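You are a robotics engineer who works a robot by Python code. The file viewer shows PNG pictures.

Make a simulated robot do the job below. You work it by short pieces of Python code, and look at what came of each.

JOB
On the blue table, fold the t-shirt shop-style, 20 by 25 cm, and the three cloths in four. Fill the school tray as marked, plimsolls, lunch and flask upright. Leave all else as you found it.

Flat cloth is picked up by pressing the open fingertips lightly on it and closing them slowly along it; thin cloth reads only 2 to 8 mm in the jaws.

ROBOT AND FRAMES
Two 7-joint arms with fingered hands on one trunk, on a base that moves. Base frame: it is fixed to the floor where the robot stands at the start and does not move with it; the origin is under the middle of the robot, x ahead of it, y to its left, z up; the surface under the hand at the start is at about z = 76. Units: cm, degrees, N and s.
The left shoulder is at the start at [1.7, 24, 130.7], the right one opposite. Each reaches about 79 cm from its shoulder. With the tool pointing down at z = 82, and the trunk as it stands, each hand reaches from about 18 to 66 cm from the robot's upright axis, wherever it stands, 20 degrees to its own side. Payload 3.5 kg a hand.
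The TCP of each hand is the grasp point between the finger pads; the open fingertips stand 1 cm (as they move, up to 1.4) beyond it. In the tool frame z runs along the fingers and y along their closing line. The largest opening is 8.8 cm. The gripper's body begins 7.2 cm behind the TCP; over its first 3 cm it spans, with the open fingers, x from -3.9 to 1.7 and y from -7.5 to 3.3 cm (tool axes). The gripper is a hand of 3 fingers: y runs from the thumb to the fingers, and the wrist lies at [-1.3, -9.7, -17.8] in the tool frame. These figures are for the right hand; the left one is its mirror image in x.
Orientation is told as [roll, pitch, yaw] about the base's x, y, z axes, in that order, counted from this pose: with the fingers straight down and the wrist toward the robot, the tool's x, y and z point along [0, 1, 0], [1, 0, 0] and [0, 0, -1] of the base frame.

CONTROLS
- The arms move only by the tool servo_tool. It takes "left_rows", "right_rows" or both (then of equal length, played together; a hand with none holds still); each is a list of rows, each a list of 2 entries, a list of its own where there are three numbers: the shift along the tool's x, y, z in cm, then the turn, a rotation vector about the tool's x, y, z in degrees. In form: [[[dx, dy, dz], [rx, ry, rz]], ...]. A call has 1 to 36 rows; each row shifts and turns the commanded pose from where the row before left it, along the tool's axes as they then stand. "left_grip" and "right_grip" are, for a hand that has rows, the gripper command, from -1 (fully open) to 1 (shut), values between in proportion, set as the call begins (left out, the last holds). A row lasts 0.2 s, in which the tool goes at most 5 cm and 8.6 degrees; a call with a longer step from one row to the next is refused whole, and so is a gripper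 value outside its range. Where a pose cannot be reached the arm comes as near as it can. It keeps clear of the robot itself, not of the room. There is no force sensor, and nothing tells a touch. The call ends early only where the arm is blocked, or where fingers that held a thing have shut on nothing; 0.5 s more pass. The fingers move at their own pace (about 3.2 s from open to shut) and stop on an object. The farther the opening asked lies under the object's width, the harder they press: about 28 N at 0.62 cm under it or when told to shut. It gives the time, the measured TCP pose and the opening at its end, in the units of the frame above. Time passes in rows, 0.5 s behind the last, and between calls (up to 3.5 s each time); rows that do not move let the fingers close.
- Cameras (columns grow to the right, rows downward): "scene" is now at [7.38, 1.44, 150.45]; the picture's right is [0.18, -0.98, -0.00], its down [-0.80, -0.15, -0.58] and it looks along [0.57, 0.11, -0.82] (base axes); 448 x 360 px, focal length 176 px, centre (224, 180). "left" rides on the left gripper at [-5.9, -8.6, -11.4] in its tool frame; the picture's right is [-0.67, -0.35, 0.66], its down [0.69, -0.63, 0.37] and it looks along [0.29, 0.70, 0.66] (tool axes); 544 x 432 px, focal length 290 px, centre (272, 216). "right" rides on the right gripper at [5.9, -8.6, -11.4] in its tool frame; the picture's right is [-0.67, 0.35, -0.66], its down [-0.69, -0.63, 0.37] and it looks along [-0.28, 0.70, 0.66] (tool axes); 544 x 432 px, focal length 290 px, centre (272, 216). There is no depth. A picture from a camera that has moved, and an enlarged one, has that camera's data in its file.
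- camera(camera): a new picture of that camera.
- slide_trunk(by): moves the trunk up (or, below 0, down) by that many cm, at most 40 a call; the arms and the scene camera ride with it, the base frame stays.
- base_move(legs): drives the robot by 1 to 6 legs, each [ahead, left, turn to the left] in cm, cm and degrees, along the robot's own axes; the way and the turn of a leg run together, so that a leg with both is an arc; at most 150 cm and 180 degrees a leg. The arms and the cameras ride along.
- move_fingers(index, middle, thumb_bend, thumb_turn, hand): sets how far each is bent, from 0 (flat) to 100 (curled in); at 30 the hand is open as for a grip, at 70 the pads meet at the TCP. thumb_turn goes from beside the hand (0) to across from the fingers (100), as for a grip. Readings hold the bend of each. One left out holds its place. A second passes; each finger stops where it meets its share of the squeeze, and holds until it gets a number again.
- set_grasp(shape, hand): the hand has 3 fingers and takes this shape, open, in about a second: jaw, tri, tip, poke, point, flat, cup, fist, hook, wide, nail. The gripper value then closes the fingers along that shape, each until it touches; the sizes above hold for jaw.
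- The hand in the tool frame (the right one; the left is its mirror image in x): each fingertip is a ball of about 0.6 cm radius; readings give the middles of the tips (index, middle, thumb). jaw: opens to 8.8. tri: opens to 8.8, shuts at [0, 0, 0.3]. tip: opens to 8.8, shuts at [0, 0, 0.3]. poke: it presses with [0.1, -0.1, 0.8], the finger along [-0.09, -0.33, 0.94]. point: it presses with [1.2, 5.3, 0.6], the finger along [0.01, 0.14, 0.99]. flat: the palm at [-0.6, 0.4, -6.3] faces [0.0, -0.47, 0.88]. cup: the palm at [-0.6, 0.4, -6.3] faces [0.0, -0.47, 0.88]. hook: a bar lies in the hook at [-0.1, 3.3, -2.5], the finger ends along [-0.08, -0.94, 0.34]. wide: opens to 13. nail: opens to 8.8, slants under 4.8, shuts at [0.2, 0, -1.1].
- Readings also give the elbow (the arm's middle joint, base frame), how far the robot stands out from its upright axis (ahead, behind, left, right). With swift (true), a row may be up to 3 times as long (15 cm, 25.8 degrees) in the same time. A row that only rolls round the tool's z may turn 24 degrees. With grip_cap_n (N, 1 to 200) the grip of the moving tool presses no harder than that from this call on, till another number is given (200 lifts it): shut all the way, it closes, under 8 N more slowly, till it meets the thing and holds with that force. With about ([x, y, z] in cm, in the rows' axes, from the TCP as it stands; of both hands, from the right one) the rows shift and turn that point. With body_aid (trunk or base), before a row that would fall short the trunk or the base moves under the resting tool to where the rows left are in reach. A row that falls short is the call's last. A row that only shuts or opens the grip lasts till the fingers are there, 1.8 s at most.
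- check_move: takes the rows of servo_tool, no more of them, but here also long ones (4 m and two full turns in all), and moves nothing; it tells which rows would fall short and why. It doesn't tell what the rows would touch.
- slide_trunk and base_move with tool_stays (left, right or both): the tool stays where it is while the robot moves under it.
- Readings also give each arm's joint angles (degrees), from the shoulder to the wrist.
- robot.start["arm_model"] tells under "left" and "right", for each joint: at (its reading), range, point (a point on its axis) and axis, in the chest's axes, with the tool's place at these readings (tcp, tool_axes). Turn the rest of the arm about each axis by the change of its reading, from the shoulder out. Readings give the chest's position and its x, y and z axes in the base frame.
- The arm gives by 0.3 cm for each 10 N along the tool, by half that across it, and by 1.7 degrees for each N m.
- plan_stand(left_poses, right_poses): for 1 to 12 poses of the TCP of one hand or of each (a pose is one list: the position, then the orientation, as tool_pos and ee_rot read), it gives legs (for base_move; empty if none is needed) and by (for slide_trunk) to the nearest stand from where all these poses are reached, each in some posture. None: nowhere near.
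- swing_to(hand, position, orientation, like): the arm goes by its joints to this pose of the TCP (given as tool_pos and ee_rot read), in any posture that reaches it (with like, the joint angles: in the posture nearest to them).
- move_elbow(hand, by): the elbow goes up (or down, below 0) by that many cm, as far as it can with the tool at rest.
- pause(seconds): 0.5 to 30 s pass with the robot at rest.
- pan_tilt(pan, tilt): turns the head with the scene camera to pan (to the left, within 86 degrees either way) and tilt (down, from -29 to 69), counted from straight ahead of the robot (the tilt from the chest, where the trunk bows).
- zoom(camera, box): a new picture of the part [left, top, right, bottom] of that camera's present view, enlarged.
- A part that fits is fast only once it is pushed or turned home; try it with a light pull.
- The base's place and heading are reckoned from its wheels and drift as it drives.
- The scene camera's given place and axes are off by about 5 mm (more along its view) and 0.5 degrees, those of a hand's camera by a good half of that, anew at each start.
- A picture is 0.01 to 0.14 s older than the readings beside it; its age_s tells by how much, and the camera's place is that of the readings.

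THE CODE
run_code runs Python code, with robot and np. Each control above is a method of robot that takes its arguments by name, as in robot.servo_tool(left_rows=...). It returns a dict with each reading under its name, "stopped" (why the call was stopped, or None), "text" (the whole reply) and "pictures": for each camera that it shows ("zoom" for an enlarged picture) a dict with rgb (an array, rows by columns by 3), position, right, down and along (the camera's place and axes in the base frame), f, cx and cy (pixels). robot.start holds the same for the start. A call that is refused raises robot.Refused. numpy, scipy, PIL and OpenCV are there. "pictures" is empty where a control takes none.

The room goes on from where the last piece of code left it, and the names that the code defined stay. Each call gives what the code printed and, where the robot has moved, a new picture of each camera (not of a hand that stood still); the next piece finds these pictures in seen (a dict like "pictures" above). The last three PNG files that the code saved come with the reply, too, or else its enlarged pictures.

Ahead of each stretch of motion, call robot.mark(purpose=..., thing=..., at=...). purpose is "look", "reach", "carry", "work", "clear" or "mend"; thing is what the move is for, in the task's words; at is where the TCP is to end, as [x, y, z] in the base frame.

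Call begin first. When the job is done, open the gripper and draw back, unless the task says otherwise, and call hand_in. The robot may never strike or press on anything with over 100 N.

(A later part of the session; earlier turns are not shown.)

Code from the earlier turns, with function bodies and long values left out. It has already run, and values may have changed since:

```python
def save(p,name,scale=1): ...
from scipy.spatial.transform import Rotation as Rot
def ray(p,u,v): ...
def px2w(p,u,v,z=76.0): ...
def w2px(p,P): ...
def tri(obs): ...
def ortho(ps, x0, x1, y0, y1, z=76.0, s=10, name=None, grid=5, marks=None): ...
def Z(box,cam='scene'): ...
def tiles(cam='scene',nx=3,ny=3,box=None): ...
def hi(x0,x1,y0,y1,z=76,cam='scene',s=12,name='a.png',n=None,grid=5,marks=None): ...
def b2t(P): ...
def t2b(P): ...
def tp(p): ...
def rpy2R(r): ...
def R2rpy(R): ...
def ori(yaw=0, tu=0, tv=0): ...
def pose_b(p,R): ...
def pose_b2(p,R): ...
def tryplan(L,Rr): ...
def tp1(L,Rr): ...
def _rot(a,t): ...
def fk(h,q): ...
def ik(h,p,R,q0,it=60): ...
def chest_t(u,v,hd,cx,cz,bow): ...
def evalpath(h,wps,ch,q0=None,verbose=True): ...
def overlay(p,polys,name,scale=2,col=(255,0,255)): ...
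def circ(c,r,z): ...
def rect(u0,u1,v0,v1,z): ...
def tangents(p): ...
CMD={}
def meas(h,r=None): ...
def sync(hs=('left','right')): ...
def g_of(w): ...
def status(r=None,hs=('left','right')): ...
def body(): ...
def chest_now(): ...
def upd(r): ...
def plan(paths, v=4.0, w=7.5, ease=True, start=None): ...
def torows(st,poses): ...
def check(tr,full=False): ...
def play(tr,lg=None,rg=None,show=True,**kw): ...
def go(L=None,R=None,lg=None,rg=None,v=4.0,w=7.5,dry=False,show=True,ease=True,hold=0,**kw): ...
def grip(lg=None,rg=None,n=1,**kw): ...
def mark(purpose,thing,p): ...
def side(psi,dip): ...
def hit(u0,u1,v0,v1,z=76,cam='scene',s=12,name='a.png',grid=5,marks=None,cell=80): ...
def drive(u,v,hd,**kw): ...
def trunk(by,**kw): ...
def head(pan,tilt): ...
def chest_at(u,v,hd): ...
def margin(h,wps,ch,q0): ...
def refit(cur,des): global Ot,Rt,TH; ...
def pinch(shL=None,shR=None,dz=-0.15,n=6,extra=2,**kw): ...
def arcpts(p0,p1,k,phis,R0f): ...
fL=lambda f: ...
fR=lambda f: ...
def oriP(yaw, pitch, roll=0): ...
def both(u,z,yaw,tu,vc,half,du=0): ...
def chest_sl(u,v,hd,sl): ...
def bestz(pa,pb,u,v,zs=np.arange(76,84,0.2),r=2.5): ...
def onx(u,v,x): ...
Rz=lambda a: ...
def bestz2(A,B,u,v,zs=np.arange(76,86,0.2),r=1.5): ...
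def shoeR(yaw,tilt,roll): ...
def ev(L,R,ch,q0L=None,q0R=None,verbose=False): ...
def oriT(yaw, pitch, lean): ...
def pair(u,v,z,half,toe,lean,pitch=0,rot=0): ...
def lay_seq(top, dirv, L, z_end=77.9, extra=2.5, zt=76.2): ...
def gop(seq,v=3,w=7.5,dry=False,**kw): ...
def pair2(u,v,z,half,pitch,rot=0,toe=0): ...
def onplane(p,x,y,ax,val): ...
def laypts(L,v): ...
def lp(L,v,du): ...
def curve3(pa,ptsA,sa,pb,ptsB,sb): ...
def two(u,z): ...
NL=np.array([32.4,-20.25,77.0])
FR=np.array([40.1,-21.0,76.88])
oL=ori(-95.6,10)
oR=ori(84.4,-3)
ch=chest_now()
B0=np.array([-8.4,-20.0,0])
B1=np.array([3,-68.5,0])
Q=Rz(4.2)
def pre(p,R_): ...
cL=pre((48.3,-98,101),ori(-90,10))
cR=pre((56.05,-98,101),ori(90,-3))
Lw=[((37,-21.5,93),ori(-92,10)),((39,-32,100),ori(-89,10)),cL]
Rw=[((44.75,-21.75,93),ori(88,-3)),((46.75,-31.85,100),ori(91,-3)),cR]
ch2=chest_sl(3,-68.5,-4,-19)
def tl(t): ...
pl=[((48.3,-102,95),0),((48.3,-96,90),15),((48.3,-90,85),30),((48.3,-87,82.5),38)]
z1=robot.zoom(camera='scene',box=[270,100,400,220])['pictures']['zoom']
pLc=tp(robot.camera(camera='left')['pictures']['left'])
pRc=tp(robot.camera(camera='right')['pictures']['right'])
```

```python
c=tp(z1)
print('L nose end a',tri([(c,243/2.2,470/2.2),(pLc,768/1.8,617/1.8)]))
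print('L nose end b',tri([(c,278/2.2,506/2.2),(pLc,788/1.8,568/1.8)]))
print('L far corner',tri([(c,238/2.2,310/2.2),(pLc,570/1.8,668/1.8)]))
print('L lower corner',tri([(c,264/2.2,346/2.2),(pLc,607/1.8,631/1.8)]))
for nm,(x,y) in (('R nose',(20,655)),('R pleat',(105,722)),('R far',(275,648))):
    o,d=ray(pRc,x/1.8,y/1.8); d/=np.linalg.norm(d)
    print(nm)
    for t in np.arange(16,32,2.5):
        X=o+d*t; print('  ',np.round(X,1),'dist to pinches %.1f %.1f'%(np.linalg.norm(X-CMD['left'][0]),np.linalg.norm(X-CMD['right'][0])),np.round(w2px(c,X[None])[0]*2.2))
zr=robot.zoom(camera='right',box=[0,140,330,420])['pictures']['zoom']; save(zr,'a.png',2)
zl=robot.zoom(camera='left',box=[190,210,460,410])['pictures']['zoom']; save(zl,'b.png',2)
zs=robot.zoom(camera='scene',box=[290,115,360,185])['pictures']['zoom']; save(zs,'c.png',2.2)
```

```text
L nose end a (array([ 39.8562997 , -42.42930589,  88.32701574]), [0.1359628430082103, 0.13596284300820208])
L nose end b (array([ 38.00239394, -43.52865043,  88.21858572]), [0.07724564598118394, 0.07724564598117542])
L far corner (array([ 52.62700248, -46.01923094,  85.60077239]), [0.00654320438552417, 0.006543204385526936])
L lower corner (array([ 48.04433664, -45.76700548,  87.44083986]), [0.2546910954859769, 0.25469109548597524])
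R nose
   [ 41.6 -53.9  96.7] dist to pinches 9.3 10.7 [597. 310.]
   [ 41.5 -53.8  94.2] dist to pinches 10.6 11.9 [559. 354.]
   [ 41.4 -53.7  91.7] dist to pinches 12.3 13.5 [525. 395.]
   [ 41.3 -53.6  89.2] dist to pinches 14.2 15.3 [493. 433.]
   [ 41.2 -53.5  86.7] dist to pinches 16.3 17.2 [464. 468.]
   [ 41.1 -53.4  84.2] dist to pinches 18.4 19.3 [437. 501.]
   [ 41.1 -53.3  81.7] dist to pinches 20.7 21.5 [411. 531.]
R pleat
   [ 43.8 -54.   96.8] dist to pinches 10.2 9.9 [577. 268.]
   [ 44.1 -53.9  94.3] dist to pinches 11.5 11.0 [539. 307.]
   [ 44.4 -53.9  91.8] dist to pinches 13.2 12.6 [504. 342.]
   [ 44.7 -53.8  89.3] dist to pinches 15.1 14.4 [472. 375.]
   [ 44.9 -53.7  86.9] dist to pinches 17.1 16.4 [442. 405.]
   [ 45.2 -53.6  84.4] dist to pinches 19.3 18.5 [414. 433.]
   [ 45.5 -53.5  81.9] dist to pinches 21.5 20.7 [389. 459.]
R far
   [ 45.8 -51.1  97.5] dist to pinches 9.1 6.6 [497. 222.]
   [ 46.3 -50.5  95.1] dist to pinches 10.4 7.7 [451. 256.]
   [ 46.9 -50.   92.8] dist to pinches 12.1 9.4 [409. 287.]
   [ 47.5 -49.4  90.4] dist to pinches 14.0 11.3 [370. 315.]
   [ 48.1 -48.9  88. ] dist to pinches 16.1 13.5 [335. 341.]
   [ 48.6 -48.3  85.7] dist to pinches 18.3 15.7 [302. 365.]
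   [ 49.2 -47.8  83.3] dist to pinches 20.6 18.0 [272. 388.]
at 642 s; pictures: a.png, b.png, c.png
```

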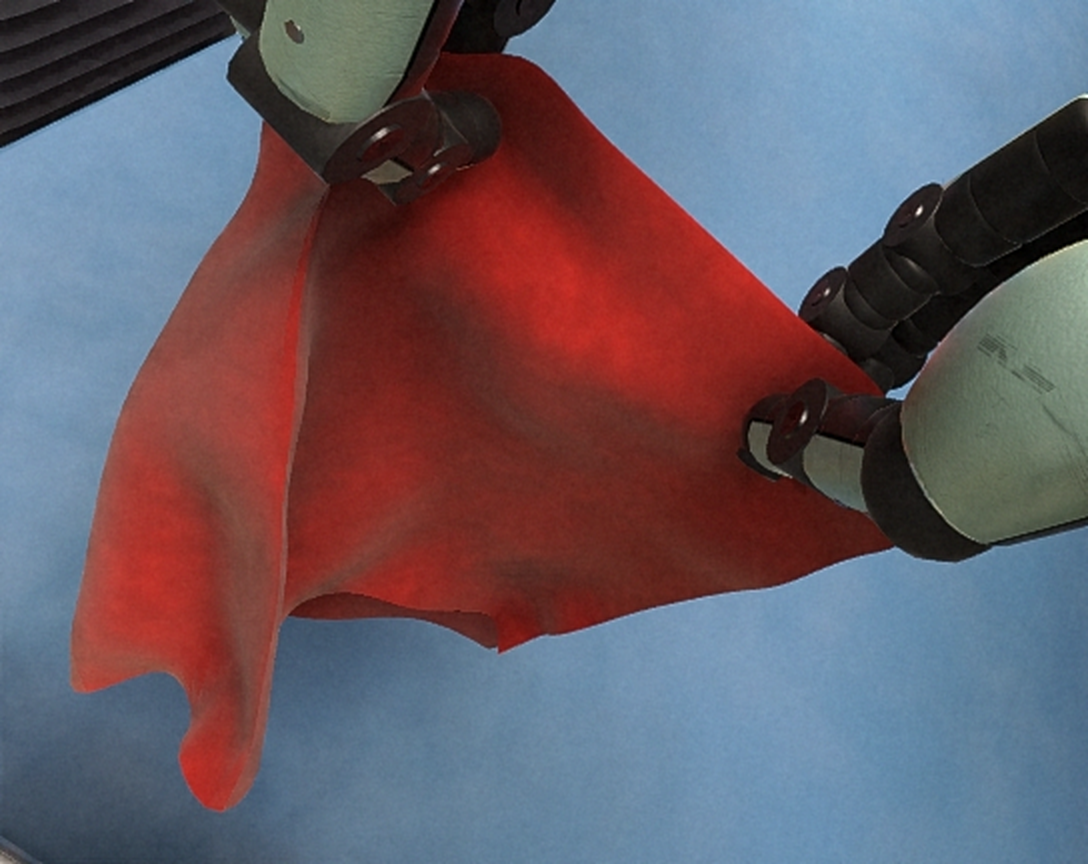

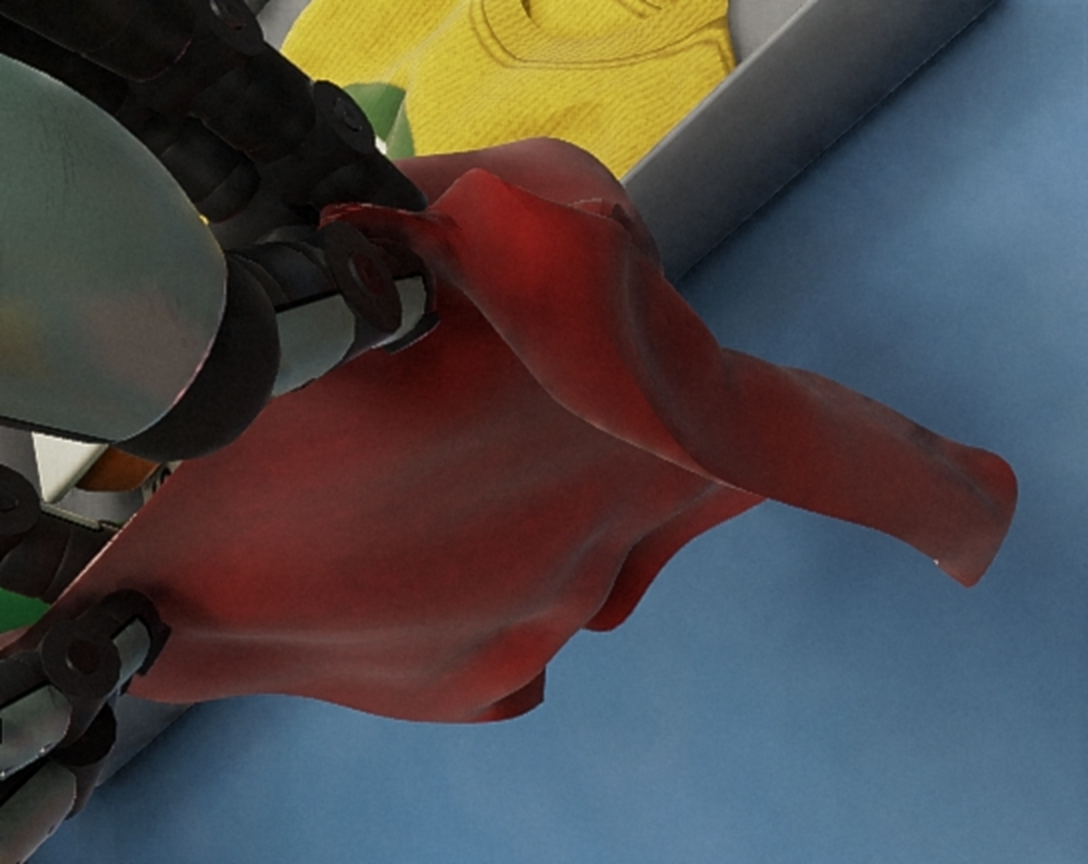

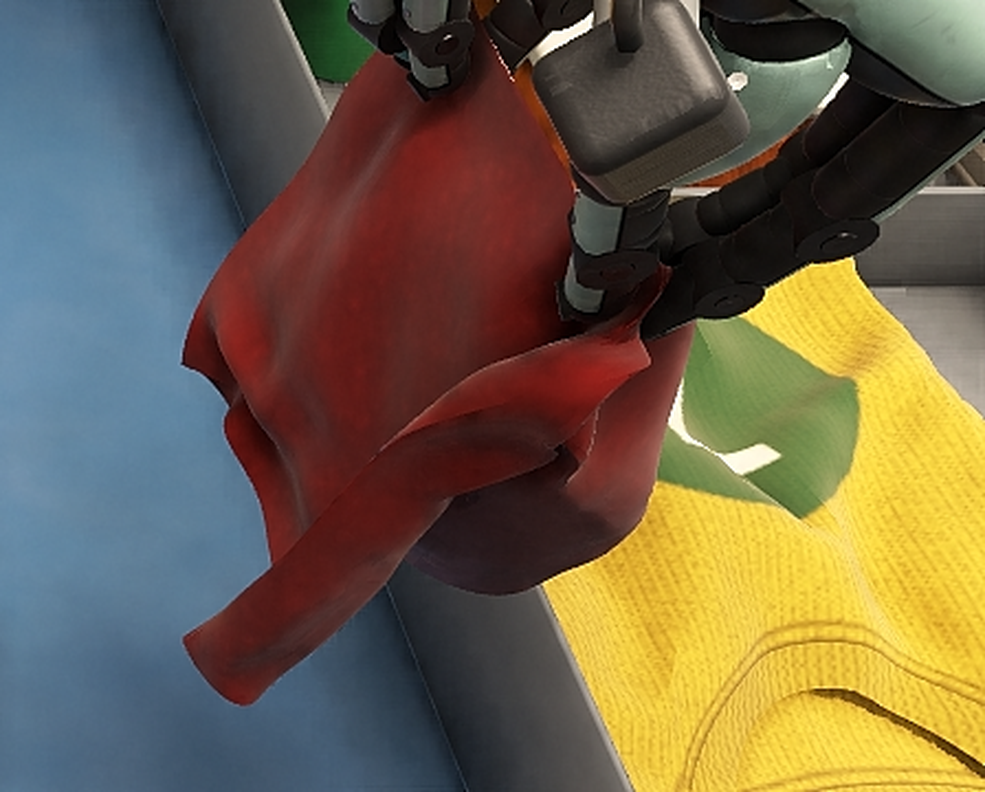

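```python
mark('carry','red cloth',[48.3,-98,101])
drive(3.0,-68.5,-4)
head(-28,50)
status()
p=tp(robot.camera(camera='scene')['pictures']['scene']); save(p,'a.png',2.4)
pLc=tp(robot.camera(camera='left')['pictures']['left']); pRc=tp(robot.camera(camera='right')['pictures']['right'])
save(pLc,'b.png',1.8); save(pRc,'c.png',1.8)
```

```text
base(t) [  2.6 -68.8] hd -4.9 chest [  5.4 -69.5 111.3] bow 10.8 trunk [-19.2, 26.3] out [64.0, 26.0, 30.0, 51.0] head [-0.1, 45.1] t 645.0
left p [ 47.67 -98.59 101.  ] dev [-0.01  0.24  0.06] rdev 0.1 w 0.0 q [113   5 -71  60 110 -65   8] elb [ 39 -61 117]
    tips [[47.09, -99.27, 100.62], [48.33, -98.78, 100.89], [47.58, -98.27, 100.9]] bend [69.0, 71.0, 70.0, 100.0]
right p [ 55.4  -98.6  100.97] dev [0.   0.2  0.05] rdev 0.1 w 0.11 q [  82   64  -50   72  157 -111  -28] elb [  30 -115  113]
    tips [[54.92, -97.95, 100.74], [55.97, -98.2, 100.59], [55.25, -99.27, 100.85]] bend [70.0, 70.0, 68.0, 100.0]
at 647 s; pictures: scene, right, left, a.png, b.png, c.png
```

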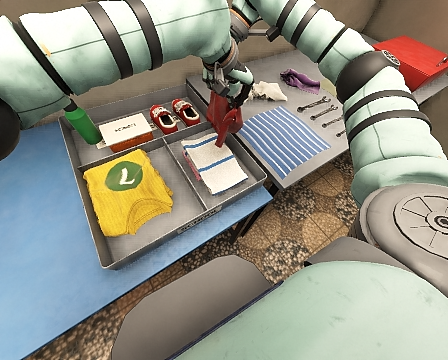

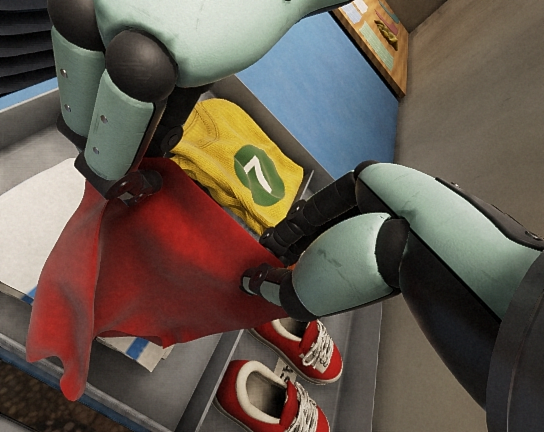

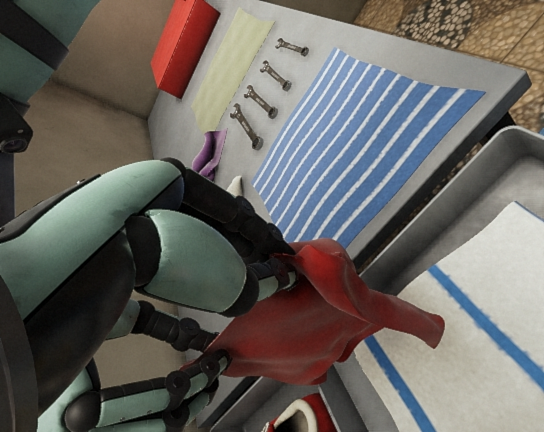

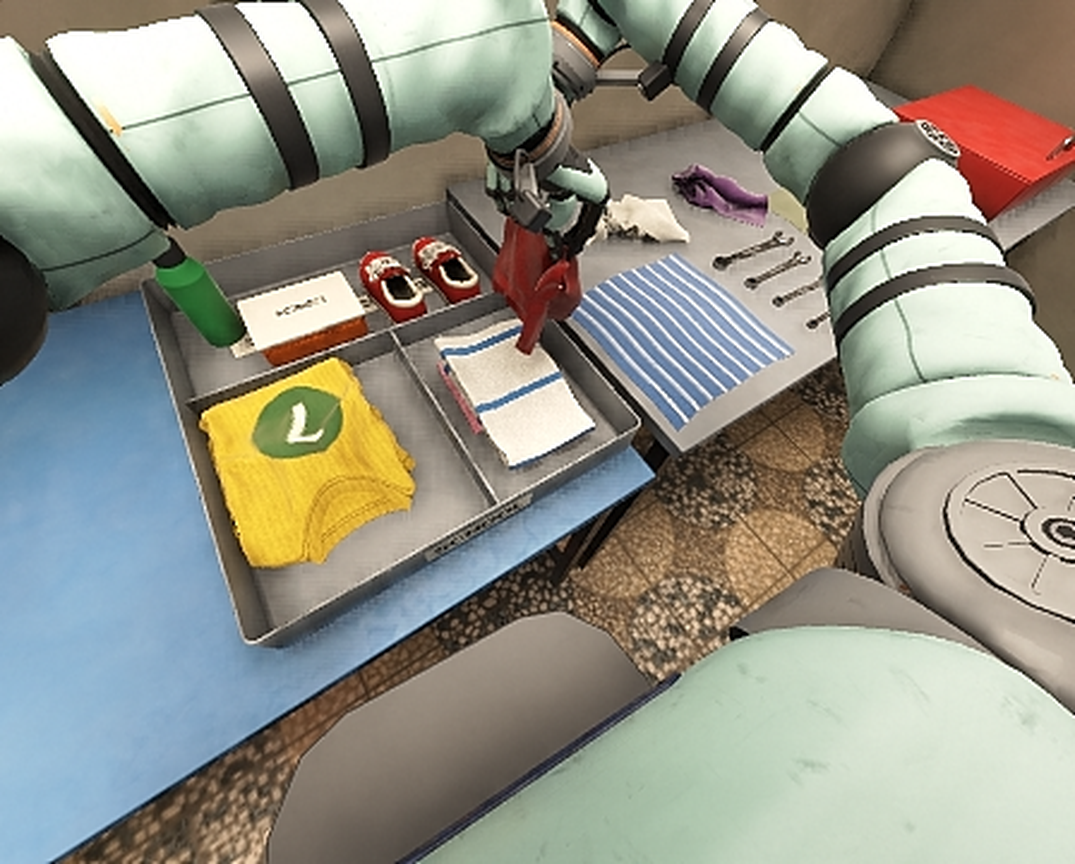

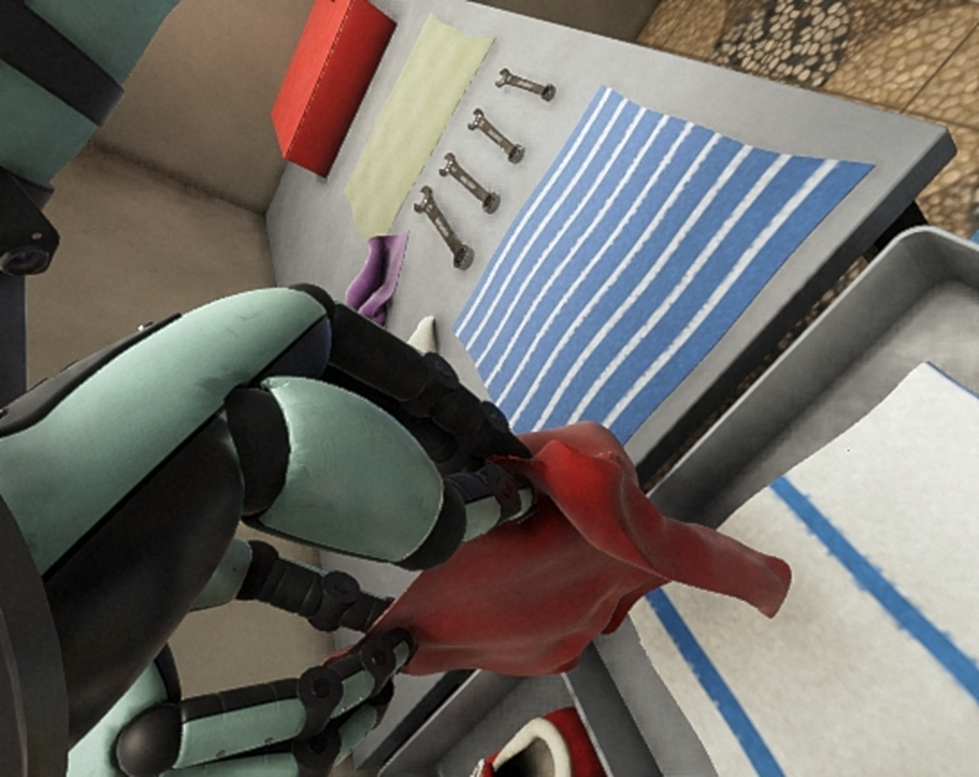

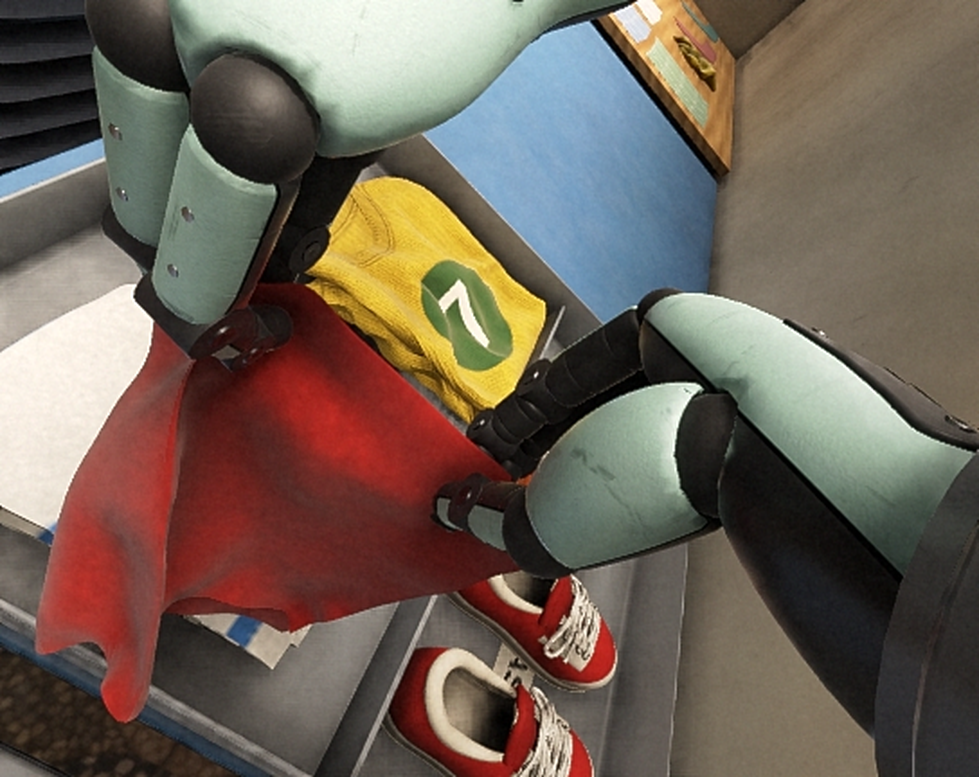

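```python
ts=hit(30,70,-112,-76,z=82,s=22,name='a.png',grid=2)
ortho(ts,30,70,-112,-76,80.0,22,'b.png',2)
zs=robot.zoom(camera='scene',box=[170,105,280,215])['pictures']['zoom']; save(zs,'c.png',2.4)
```

```text
at 648 s; pictures: a.png, b.png, c.png
```

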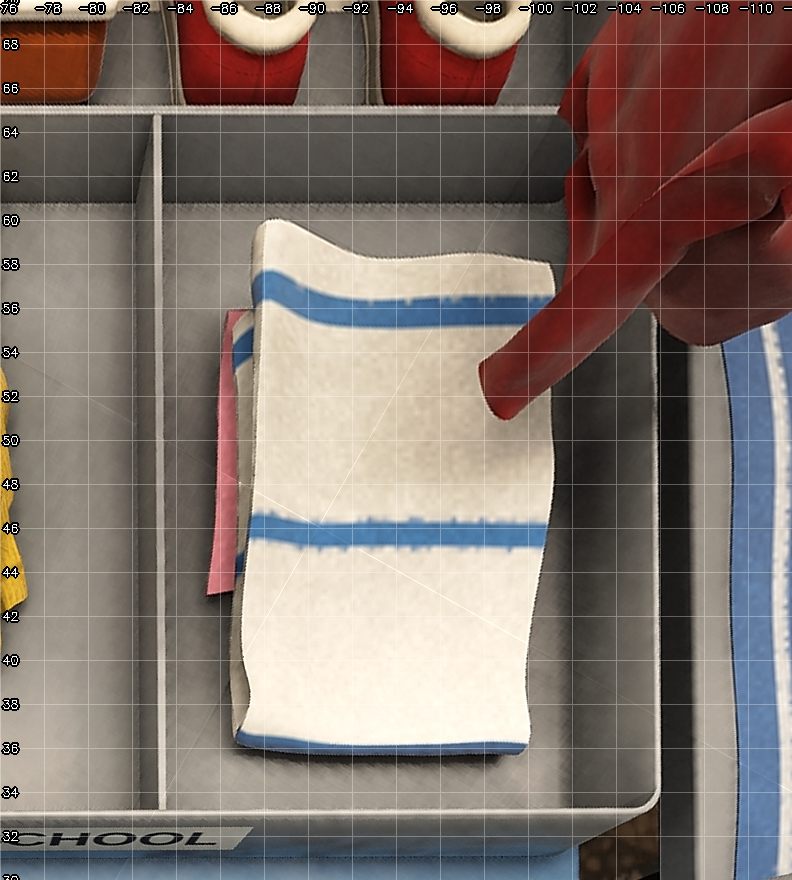

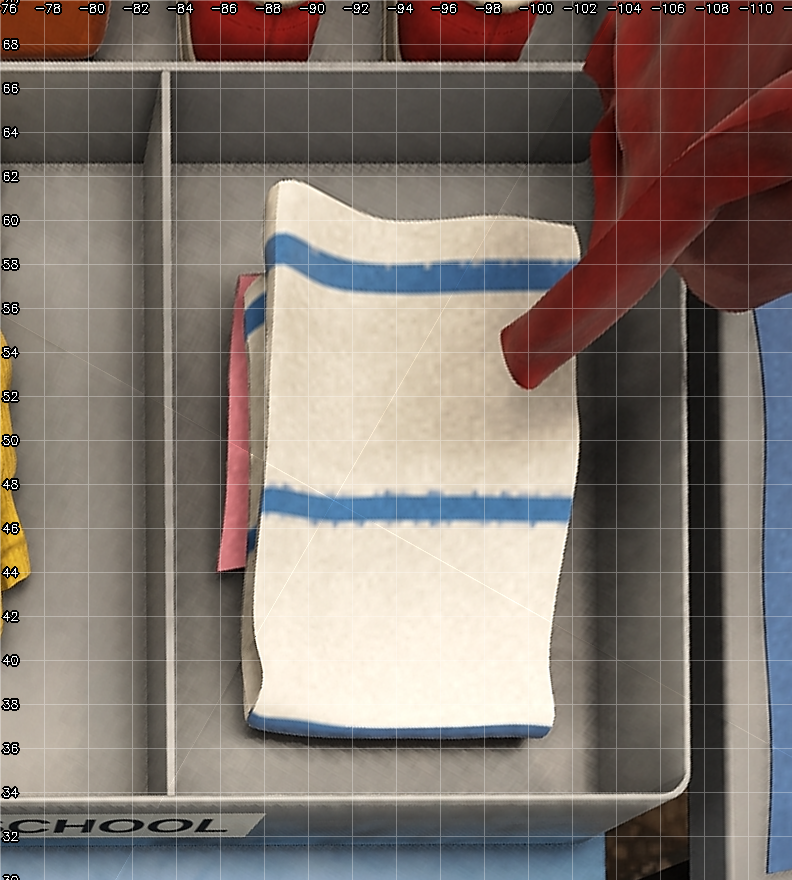

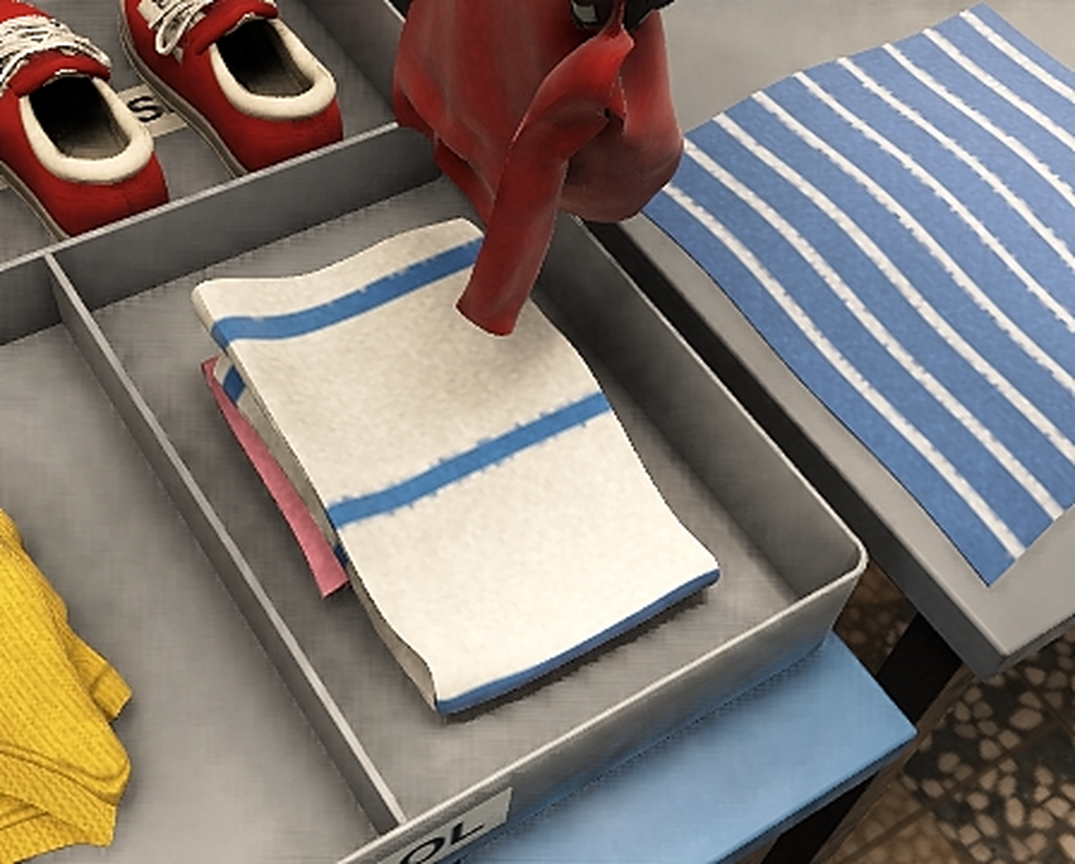

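```python
c=tp(zs)
print('grey table cloth corner',tri([(c,990/2.4,587/2.4),(pLc,873/1.8,165/1.8)]))
print('towel mid stripe right',tri([(c,610/2.4,403/2.4),(pLc,778/1.8,483/1.8)]))
print('towel near right',tri([(c,718/2.4,570/2.4),(pLc,925/1.8,364/1.8)]))
print('left nose end',tri([(c,457/2.4,305/2.4),(pLc,770/1.8,617/1.8)]))
ch=chest_now()
P_=[(-103,98,0),(-104.8,94.6,0),(-104.0,92.6,3),(-101,91.0,8),(-96.5,88.6,15),(-92.3,85.8,22),(-89.3,83.7,27),(-87.6,82.3,30)]
Lw=[(np.array([47.9,v,z]),tl(t)@ori(-90,10)) for v,z,t in P_]
Rw=[(np.array([55.65,v,z]),tl(t)@ori(90,-3)) for v,z,t in P_]
evalpath('left',Lw,ch,np.array([113,5,-71,60,110,-65,8.])); evalpath('right',Rw,ch,np.array([82,64,-50,72,157,-111,-28.]))
tr=go(L=Lw,R=Rw,dry=True,v=2)
```

```text
grey table cloth corner (array([  30.20323056, -110.6497184 ,   80.20660833]), [0.08597727884147545, 0.0859772788414651])
towel mid stripe right (array([  46.23439918, -101.31675146,   80.78420759]), [0.23372564192118142, 0.23372564192118614])
towel near right (array([  37.28389535, -101.36178879,   79.0831877 ]), [0.11944813044278463, 0.11944813044277271])
left nose end (array([ 48.7438539 , -94.78431865,  88.25533734]), [0.06591213814217776, 0.06591213814216118])
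left [  47.9 -103.    98. ] err 0.0 0 q [113  -7 -70  41 110 -63   0] elb [ 36 -66 115] wr [ 46 -93 116]
left [  47.9 -104.8   94.6] err 0.0 0 q [112 -16 -69  27 110 -61  -9] elb [ 34 -69 113] wr [ 46 -95 112]
left [  47.9 -104.    92.6] err 0.0 0 q [107 -10 -73  40 105 -54  -4] elb [ 36 -66 111] wr [ 46 -93 110]
left [  47.9 -101.    91. ] err 0.0 0 q [102   2 -79  60  95 -44   5] elb [ 40 -61 110] wr [ 46 -89 107]
left [ 47.9 -96.5  88.6] err 0.0 0 q [ 96  14 -83  77  79 -32  14] elb [ 42 -55 109] wr [ 46 -83 103]
left [ 47.9 -92.3  85.8] err 0.0 0 q [ 87  22 -83  87  62 -23  20] elb [ 43 -49 105] wr [ 46 -77  99]
left [ 47.9 -89.3  83.7] err 0.0 0 q [ 79  27 -81  91  53 -17  18] elb [ 42 -45 102] wr [ 46 -73  95]
left [ 47.9 -87.6  82.3] err 0.0 0 q [ 74  29 -81  92  50 -12  16] elb [ 41 -43 100] wr [ 46 -70  93]
right [  55.6 -103.    98. ] err 0.0 0 q [  77   64  -48   66  157 -116  -34] elb [  30 -115  111] wr [  58 -113  116]
right [  55.6 -104.8   94.6] err 0.0 0 q [  73   62  -45   63  154 -116  -38] elb [  29 -116  109] wr [  58 -114  112]
right [  55.6 -104.    92.6] err 0.0 0 q [  71   61  -44   66  148 -113  -38] elb [  29 -115  108] wr [  58 -113  111]
right [  55.6 -101.    91. ] err 0.0 0 q [  70   59  -45   72  140 -109  -33] elb [  30 -115  107] wr [  58 -108  110]
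right [ 55.6 -96.5  88.6] err 0.0 0 q [  72   54  -50   77  130 -105  -26] elb [  32 -113  106] wr [  58 -101  108]
right [ 55.6 -92.3  85.8] err 0.0 0 q [  74   48  -55   79  122 -104  -18] elb [  34 -110  105] wr [ 58 -95 106]
right [ 55.6 -89.3  83.7] err 0.0 0 q [  75   42  -59   78  116 -104  -13] elb [  35 -107  104] wr [ 58 -90 104]
right [ 55.6 -87.6  82.3] err 0.0 0 q [  76   39  -62   76  113 -104  -11] elb [  36 -105  104] wr [ 58 -87 102]
17 rows: left hand would fall short: row 3, 4, 5 (row 3: the arm would meet the robot's body; short by 1.8 cm and 0.0 degrees; another posture of the arm reaches the last pose; with body_aid the robot looks for a place from which the rows are in reach)
left fingertips at the last pose, as now bent (base frame): [[63.3, -76.8, 82.4], [64.3, -76.0, 82.4], [63.4, -75.7, 82.1]]
right fingertips at the last pose, as now bent (base frame): [[70.7, -74.1, 81.9], [71.8, -74.0, 81.9], [71.2, -75.1, 82.6]]
at 648 s; pictures: scene
```

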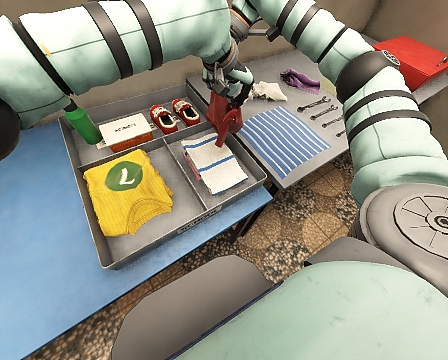

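```python
P_=[(-102,98,8),(-104.2,94.8,15),(-103.4,92.9,17),(-100.5,91.3,19),(-96.3,88.9,22),(-92.3,86.1,25),(-89.3,84,28),(-87.6,82.6,30)]
Lw=[(np.array([48.0,v,z]),tl(t)@ori(-90,10)) for v,z,t in P_]
Rw=[(np.array([55.75,v,z]),tl(t)@ori(90,-3)) for v,z,t in P_]
evalpath('left',Lw,ch,np.array([113,5,-71,60,110,-65,8.]))
tr=go(L=Lw,R=Rw,dry=True,v=2)
```

```text
left [  48. -102.   98.] err 0.0 0 q [108   1 -71  57 101 -53   5] elb [ 40 -62 114] wr [ 46 -90 114]
left [  48.  -104.2   94.8] err 0.0 0 q [102  -1 -72  55  94 -42   2] elb [ 39 -62 110] wr [ 46 -90 109]
left [  48.  -103.4   92.9] err 0.0 0 q [ 99   1 -74  59  89 -37   3] elb [ 40 -61 109] wr [ 46 -89 107]
left [  48.  -100.5   91.3] err 0.0 0 q [ 96   8 -77  70  82 -33   9] elb [ 41 -57 108] wr [ 46 -86 105]
left [ 48.  -96.3  88.9] err 0.0 0 q [ 89  16 -79  81  70 -28  15] elb [ 42 -52 106] wr [ 46 -81 102]
left [ 48.  -92.3  86.1] err 0.0 0 q [ 82  22 -78  88  62 -23  15] elb [ 42 -48 103] wr [ 46 -76  98]
left [ 48.  -89.3  84. ] err 0.0 0 q [ 76  27 -78  91  57 -18  13] elb [ 42 -45 101] wr [ 46 -72  95]
left [ 48.  -87.6  82.6] err 0.0 0 q [ 73  29 -79  92  55 -14  10] elb [ 41 -43 100] wr [ 46 -70  93]
16 rows: every row is in reach
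left fingertips at the last pose, as now bent (base frame): [[63.4, -76.8, 82.7], [64.4, -76.0, 82.7], [63.5, -75.7, 82.4]]
right fingertips at the last pose, as now bent (base frame): [[70.8, -74.1, 82.2], [71.9, -74.0, 82.2], [71.3, -75.1, 82.9]]
at 648 s; pictures: scene
```

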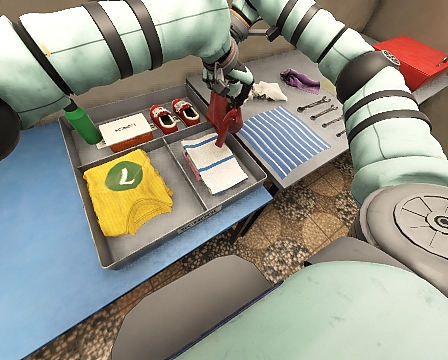

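```python
mark('carry','red cloth',Lw[-1][0])
go(L=Lw[:4],R=Rw[:4],v=[2.2,2,1.5,1.6])
zs=robot.zoom(camera='scene',box=[175,95,275,195])['pictures']['zoom']; save(zs,'c.png',2.4)
```

```text
left p [  47.99 -100.17   91.44] dev [-0.01  0.33  0.14] rdev 0.3 w 0.0 q [ 96   8 -77  71  81 -33  10] elb [ 41 -57 108]
    tips [[47.42, -100.94, 91.31], [48.65, -100.38, 91.4], [47.89, -99.9, 91.24]] bend [69.0, 71.0, 70.0, 100.0]
right p [  55.68 -100.22   91.39] dev [-0.07  0.28  0.09] rdev 0.2 w 0.08 q [  78   60  -56   77  135 -107  -27] elb [  31 -114  110]
    tips [[55.19, -99.87, 90.98], [56.24, -99.96, 90.9], [55.54, -100.9, 91.49]] bend [70.0, 70.0, 68.0, 100.0]
at 650 s; pictures: scene, right, left, c.png
```

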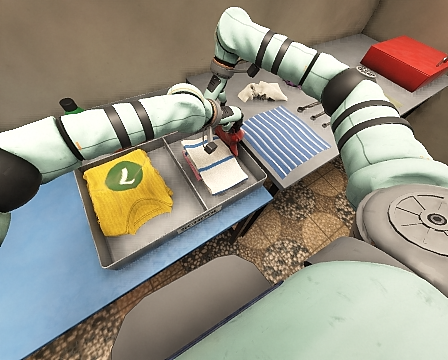

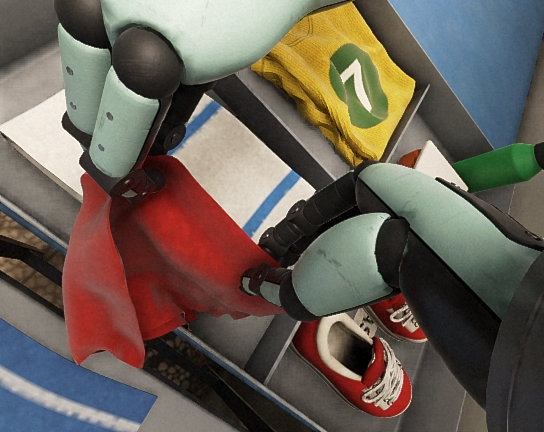

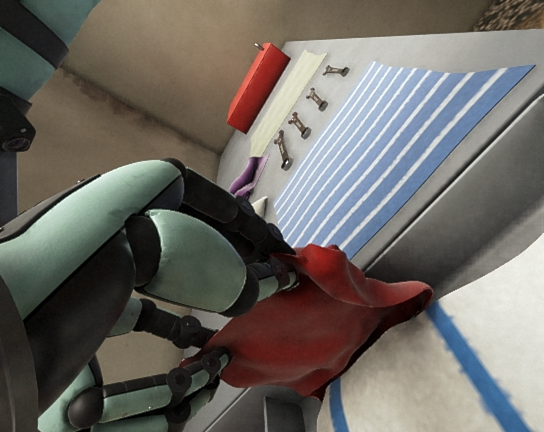

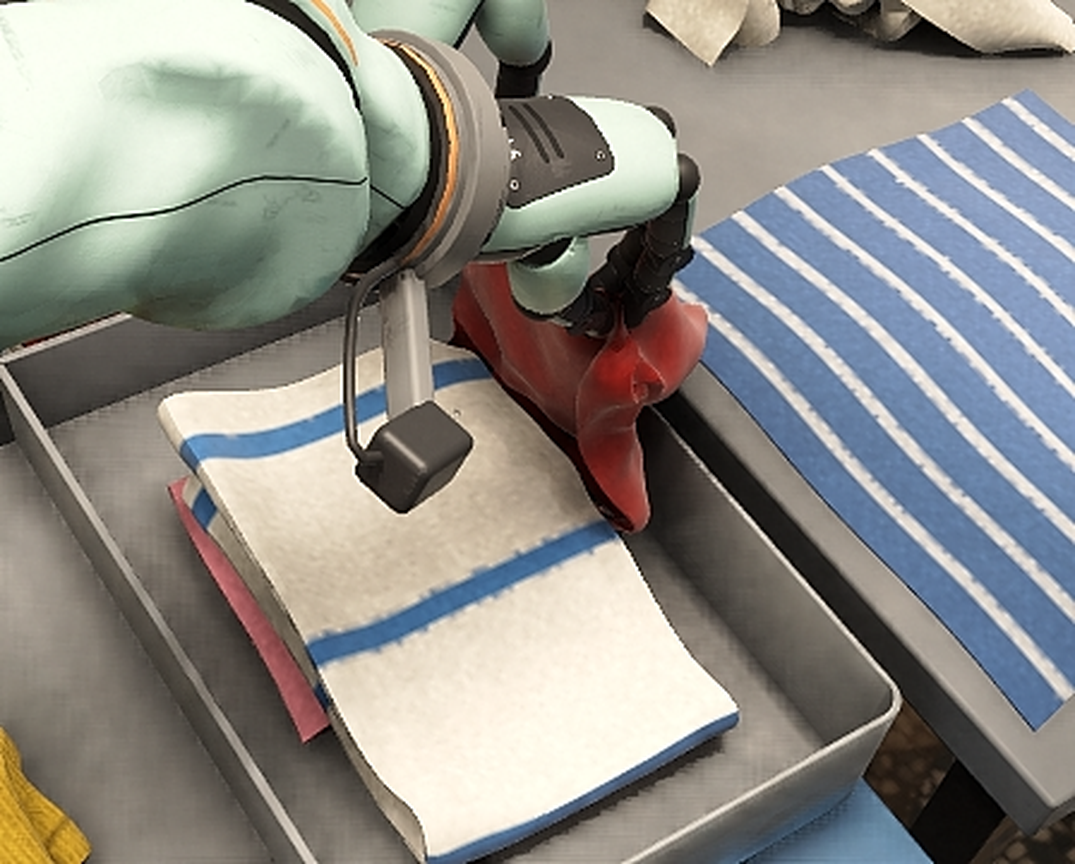

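```python
Lw2=[(p+np.array([0,0,dz]),R_) for (p,R_),dz in zip(Lw[4:],(0.6,0.6,0.3,0))]; Rw2=[(p+np.array([0,0,dz]),R_) for (p,R_),dz in zip(Rw[4:],(0.6,0.6,0.3,0))]
go(L=Lw2,R=Rw2,v=[1.8,1.8,1.6,1.2])
zs=robot.zoom(camera='scene',box=[165,105,265,205])['pictures']['zoom']; save(zs,'c.png',2.4)
pLc=tp(robot.camera(camera='left')['pictures']['left']); pRc=tp(robot.camera(camera='right')['pictures']['right'])
save(pLc,'a.png',1.8); save(pRc,'b.png',1.8)
```

```text
left p [ 47.98 -87.19  82.72] dev [-0.02  0.41  0.12] rdev 0.4 w 0.0 q [ 71  29 -76  94  57 -16   7] elb [ 40 -42  99]
    tips [[47.42, -87.98, 82.75], [48.65, -87.39, 82.72], [47.89, -86.96, 82.47]] bend [69.0, 72.0, 70.0, 100.0]
right p [ 55.7  -87.27  82.67] dev [-0.05  0.33  0.07] rdev 0.2 w 0.08 q [  79   40  -66   77  116 -100  -12] elb [  36 -105  106]
    tips [[55.21, -87.0, 82.2], [56.26, -87.1, 82.14], [55.56, -87.91, 82.9]] bend [70.0, 71.0, 68.0, 100.0]
at 653 s; pictures: scene, right, left, c.png, a.png, b.png
```

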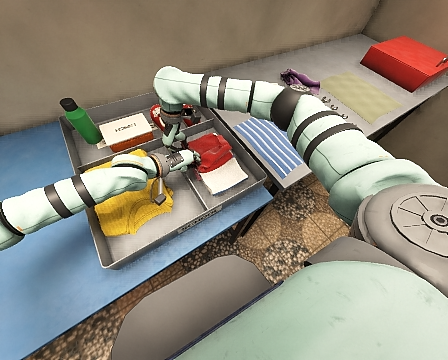

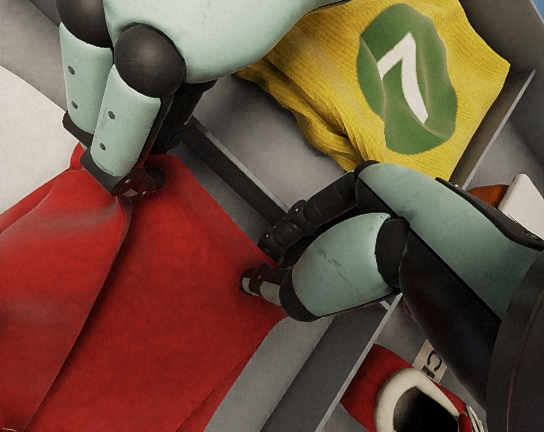

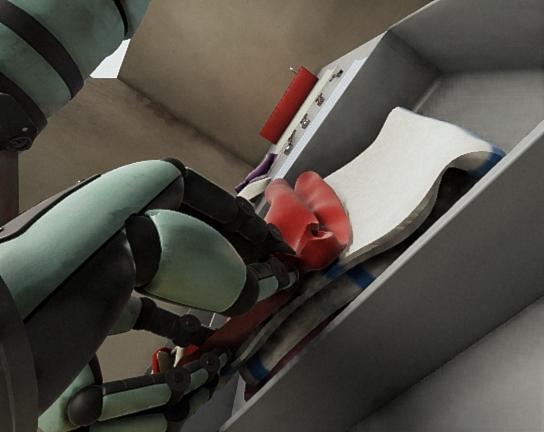

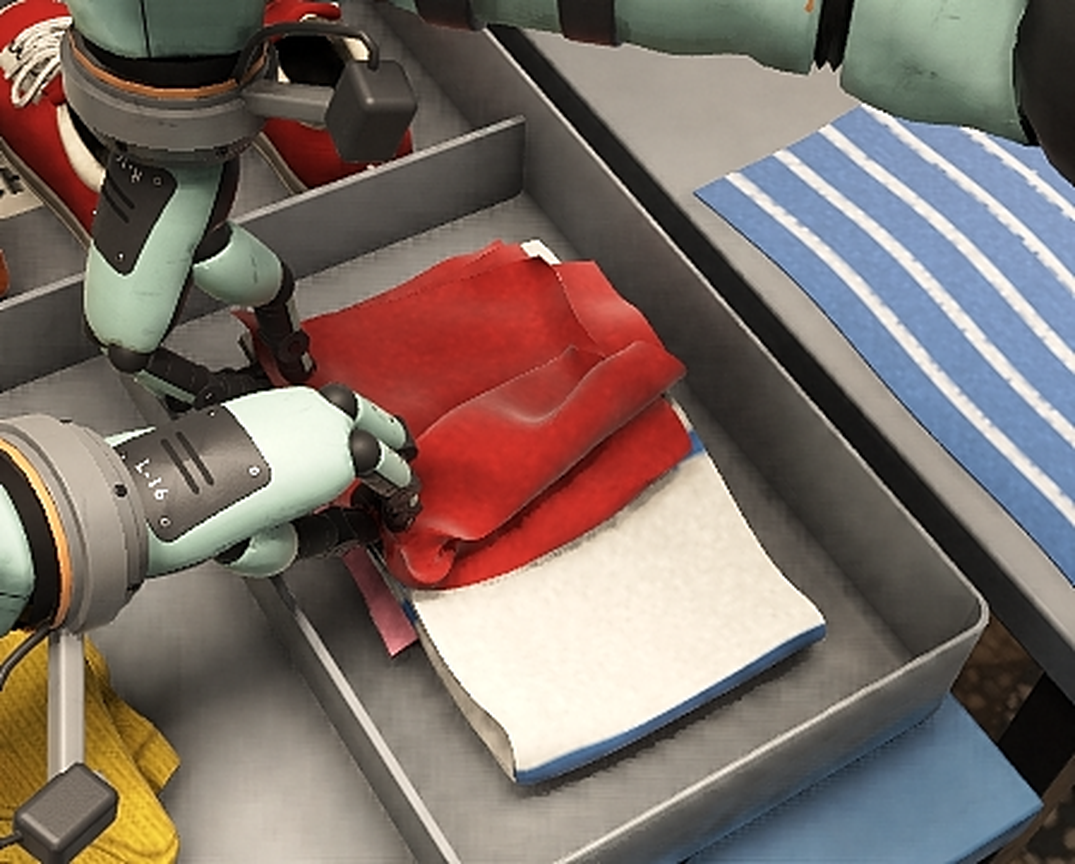

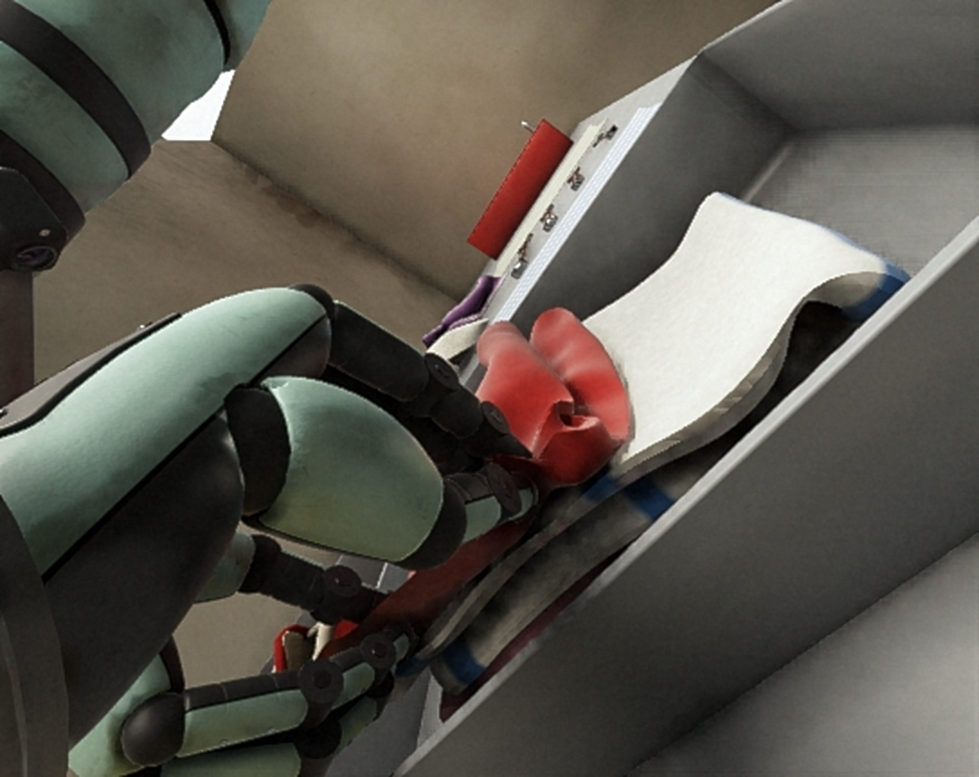

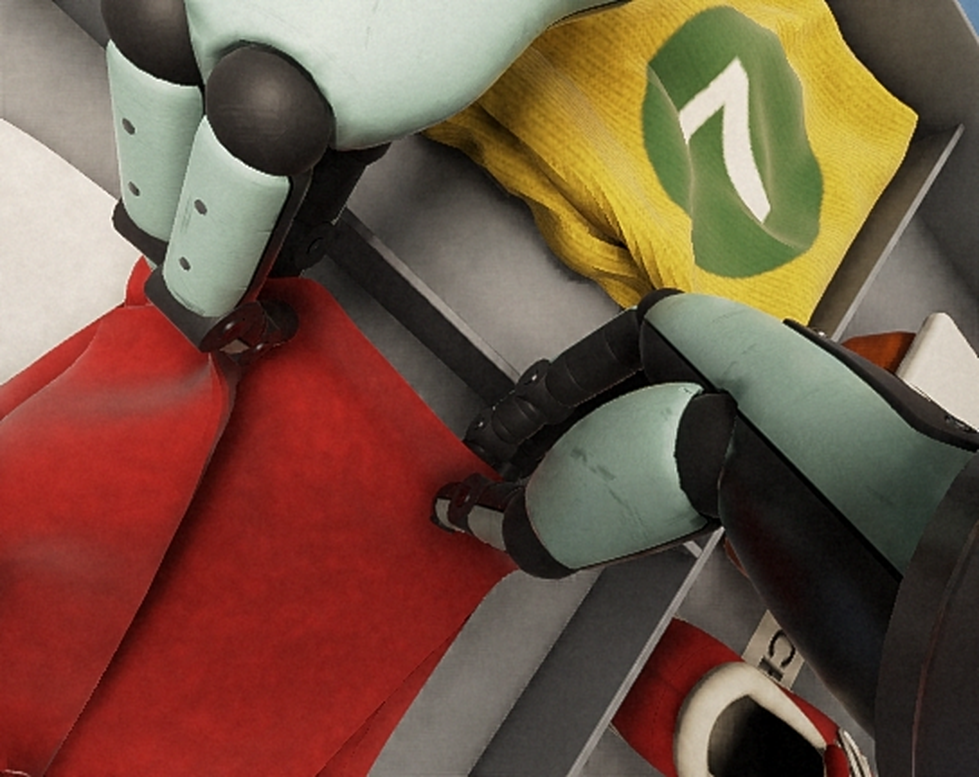

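```python
pl,Rl=CMD['left']; pr,Rr_=CMD['right']
mark('clear','red cloth',pl+[0,0,7])
ds=([0,-0.1,0.1],[0,-0.2,0.35],[0,-0.3,0.7],[0,-0.3,1.15],[0,-0.2,1.8],[0,0,2.8],[0,0.4,4.2],[0,0.8,5.6],[0,1,6.5])
tt=(30,29,28,27,26,24,22,20,19)
play({'left':[(pl+np.array(d)+[-0.08*d[2],0,0],tl(a)@ori(-90,10)) for d,a in zip(ds,tt)],'right':[(pr+np.array(d)+[0.08*d[2],0,0],tl(a)@ori(90,-3)) for d,a in zip(ds,tt)]},lg=g_of(3.6),rg=g_of(3.6))
zs=robot.zoom(camera='scene',box=[165,105,265,205])['pictures']['zoom']; save(zs,'c.png',2.4)
pLc=tp(robot.camera(camera='left')['pictures']['left']); pRc=tp(robot.camera(camera='right')['pictures']['right'])
save(pLc,'a.png',1.8); save(pRc,'b.png',1.8)
```

```text
left p [ 47.39 -86.27  89.16] dev [-0.09  0.33  0.06] rdev 0.5 w 3.65 q [ 84  33 -76 102  68 -35  19] elb [ 43 -43 106]
    tips [[47.01, -88.6, 89.55], [48.36, -88.51, 89.84], [47.41, -84.05, 88.08]] bend [53.0, 54.0, 55.0, 100.0]
right p [ 56.24 -86.3   89.19] dev [-0.03  0.3   0.09] rdev 0.2 w 3.67 q [  82   45  -60   78  126 -101  -14] elb [  35 -107  108]
    tips [[55.72, -84.09, 88.2], [57.14, -84.14, 88.06], [56.2, -88.72, 89.85]] bend [53.0, 54.0, 53.0, 100.0]
at 656 s; pictures: scene, right, left, c.png, a.png, b.png
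```

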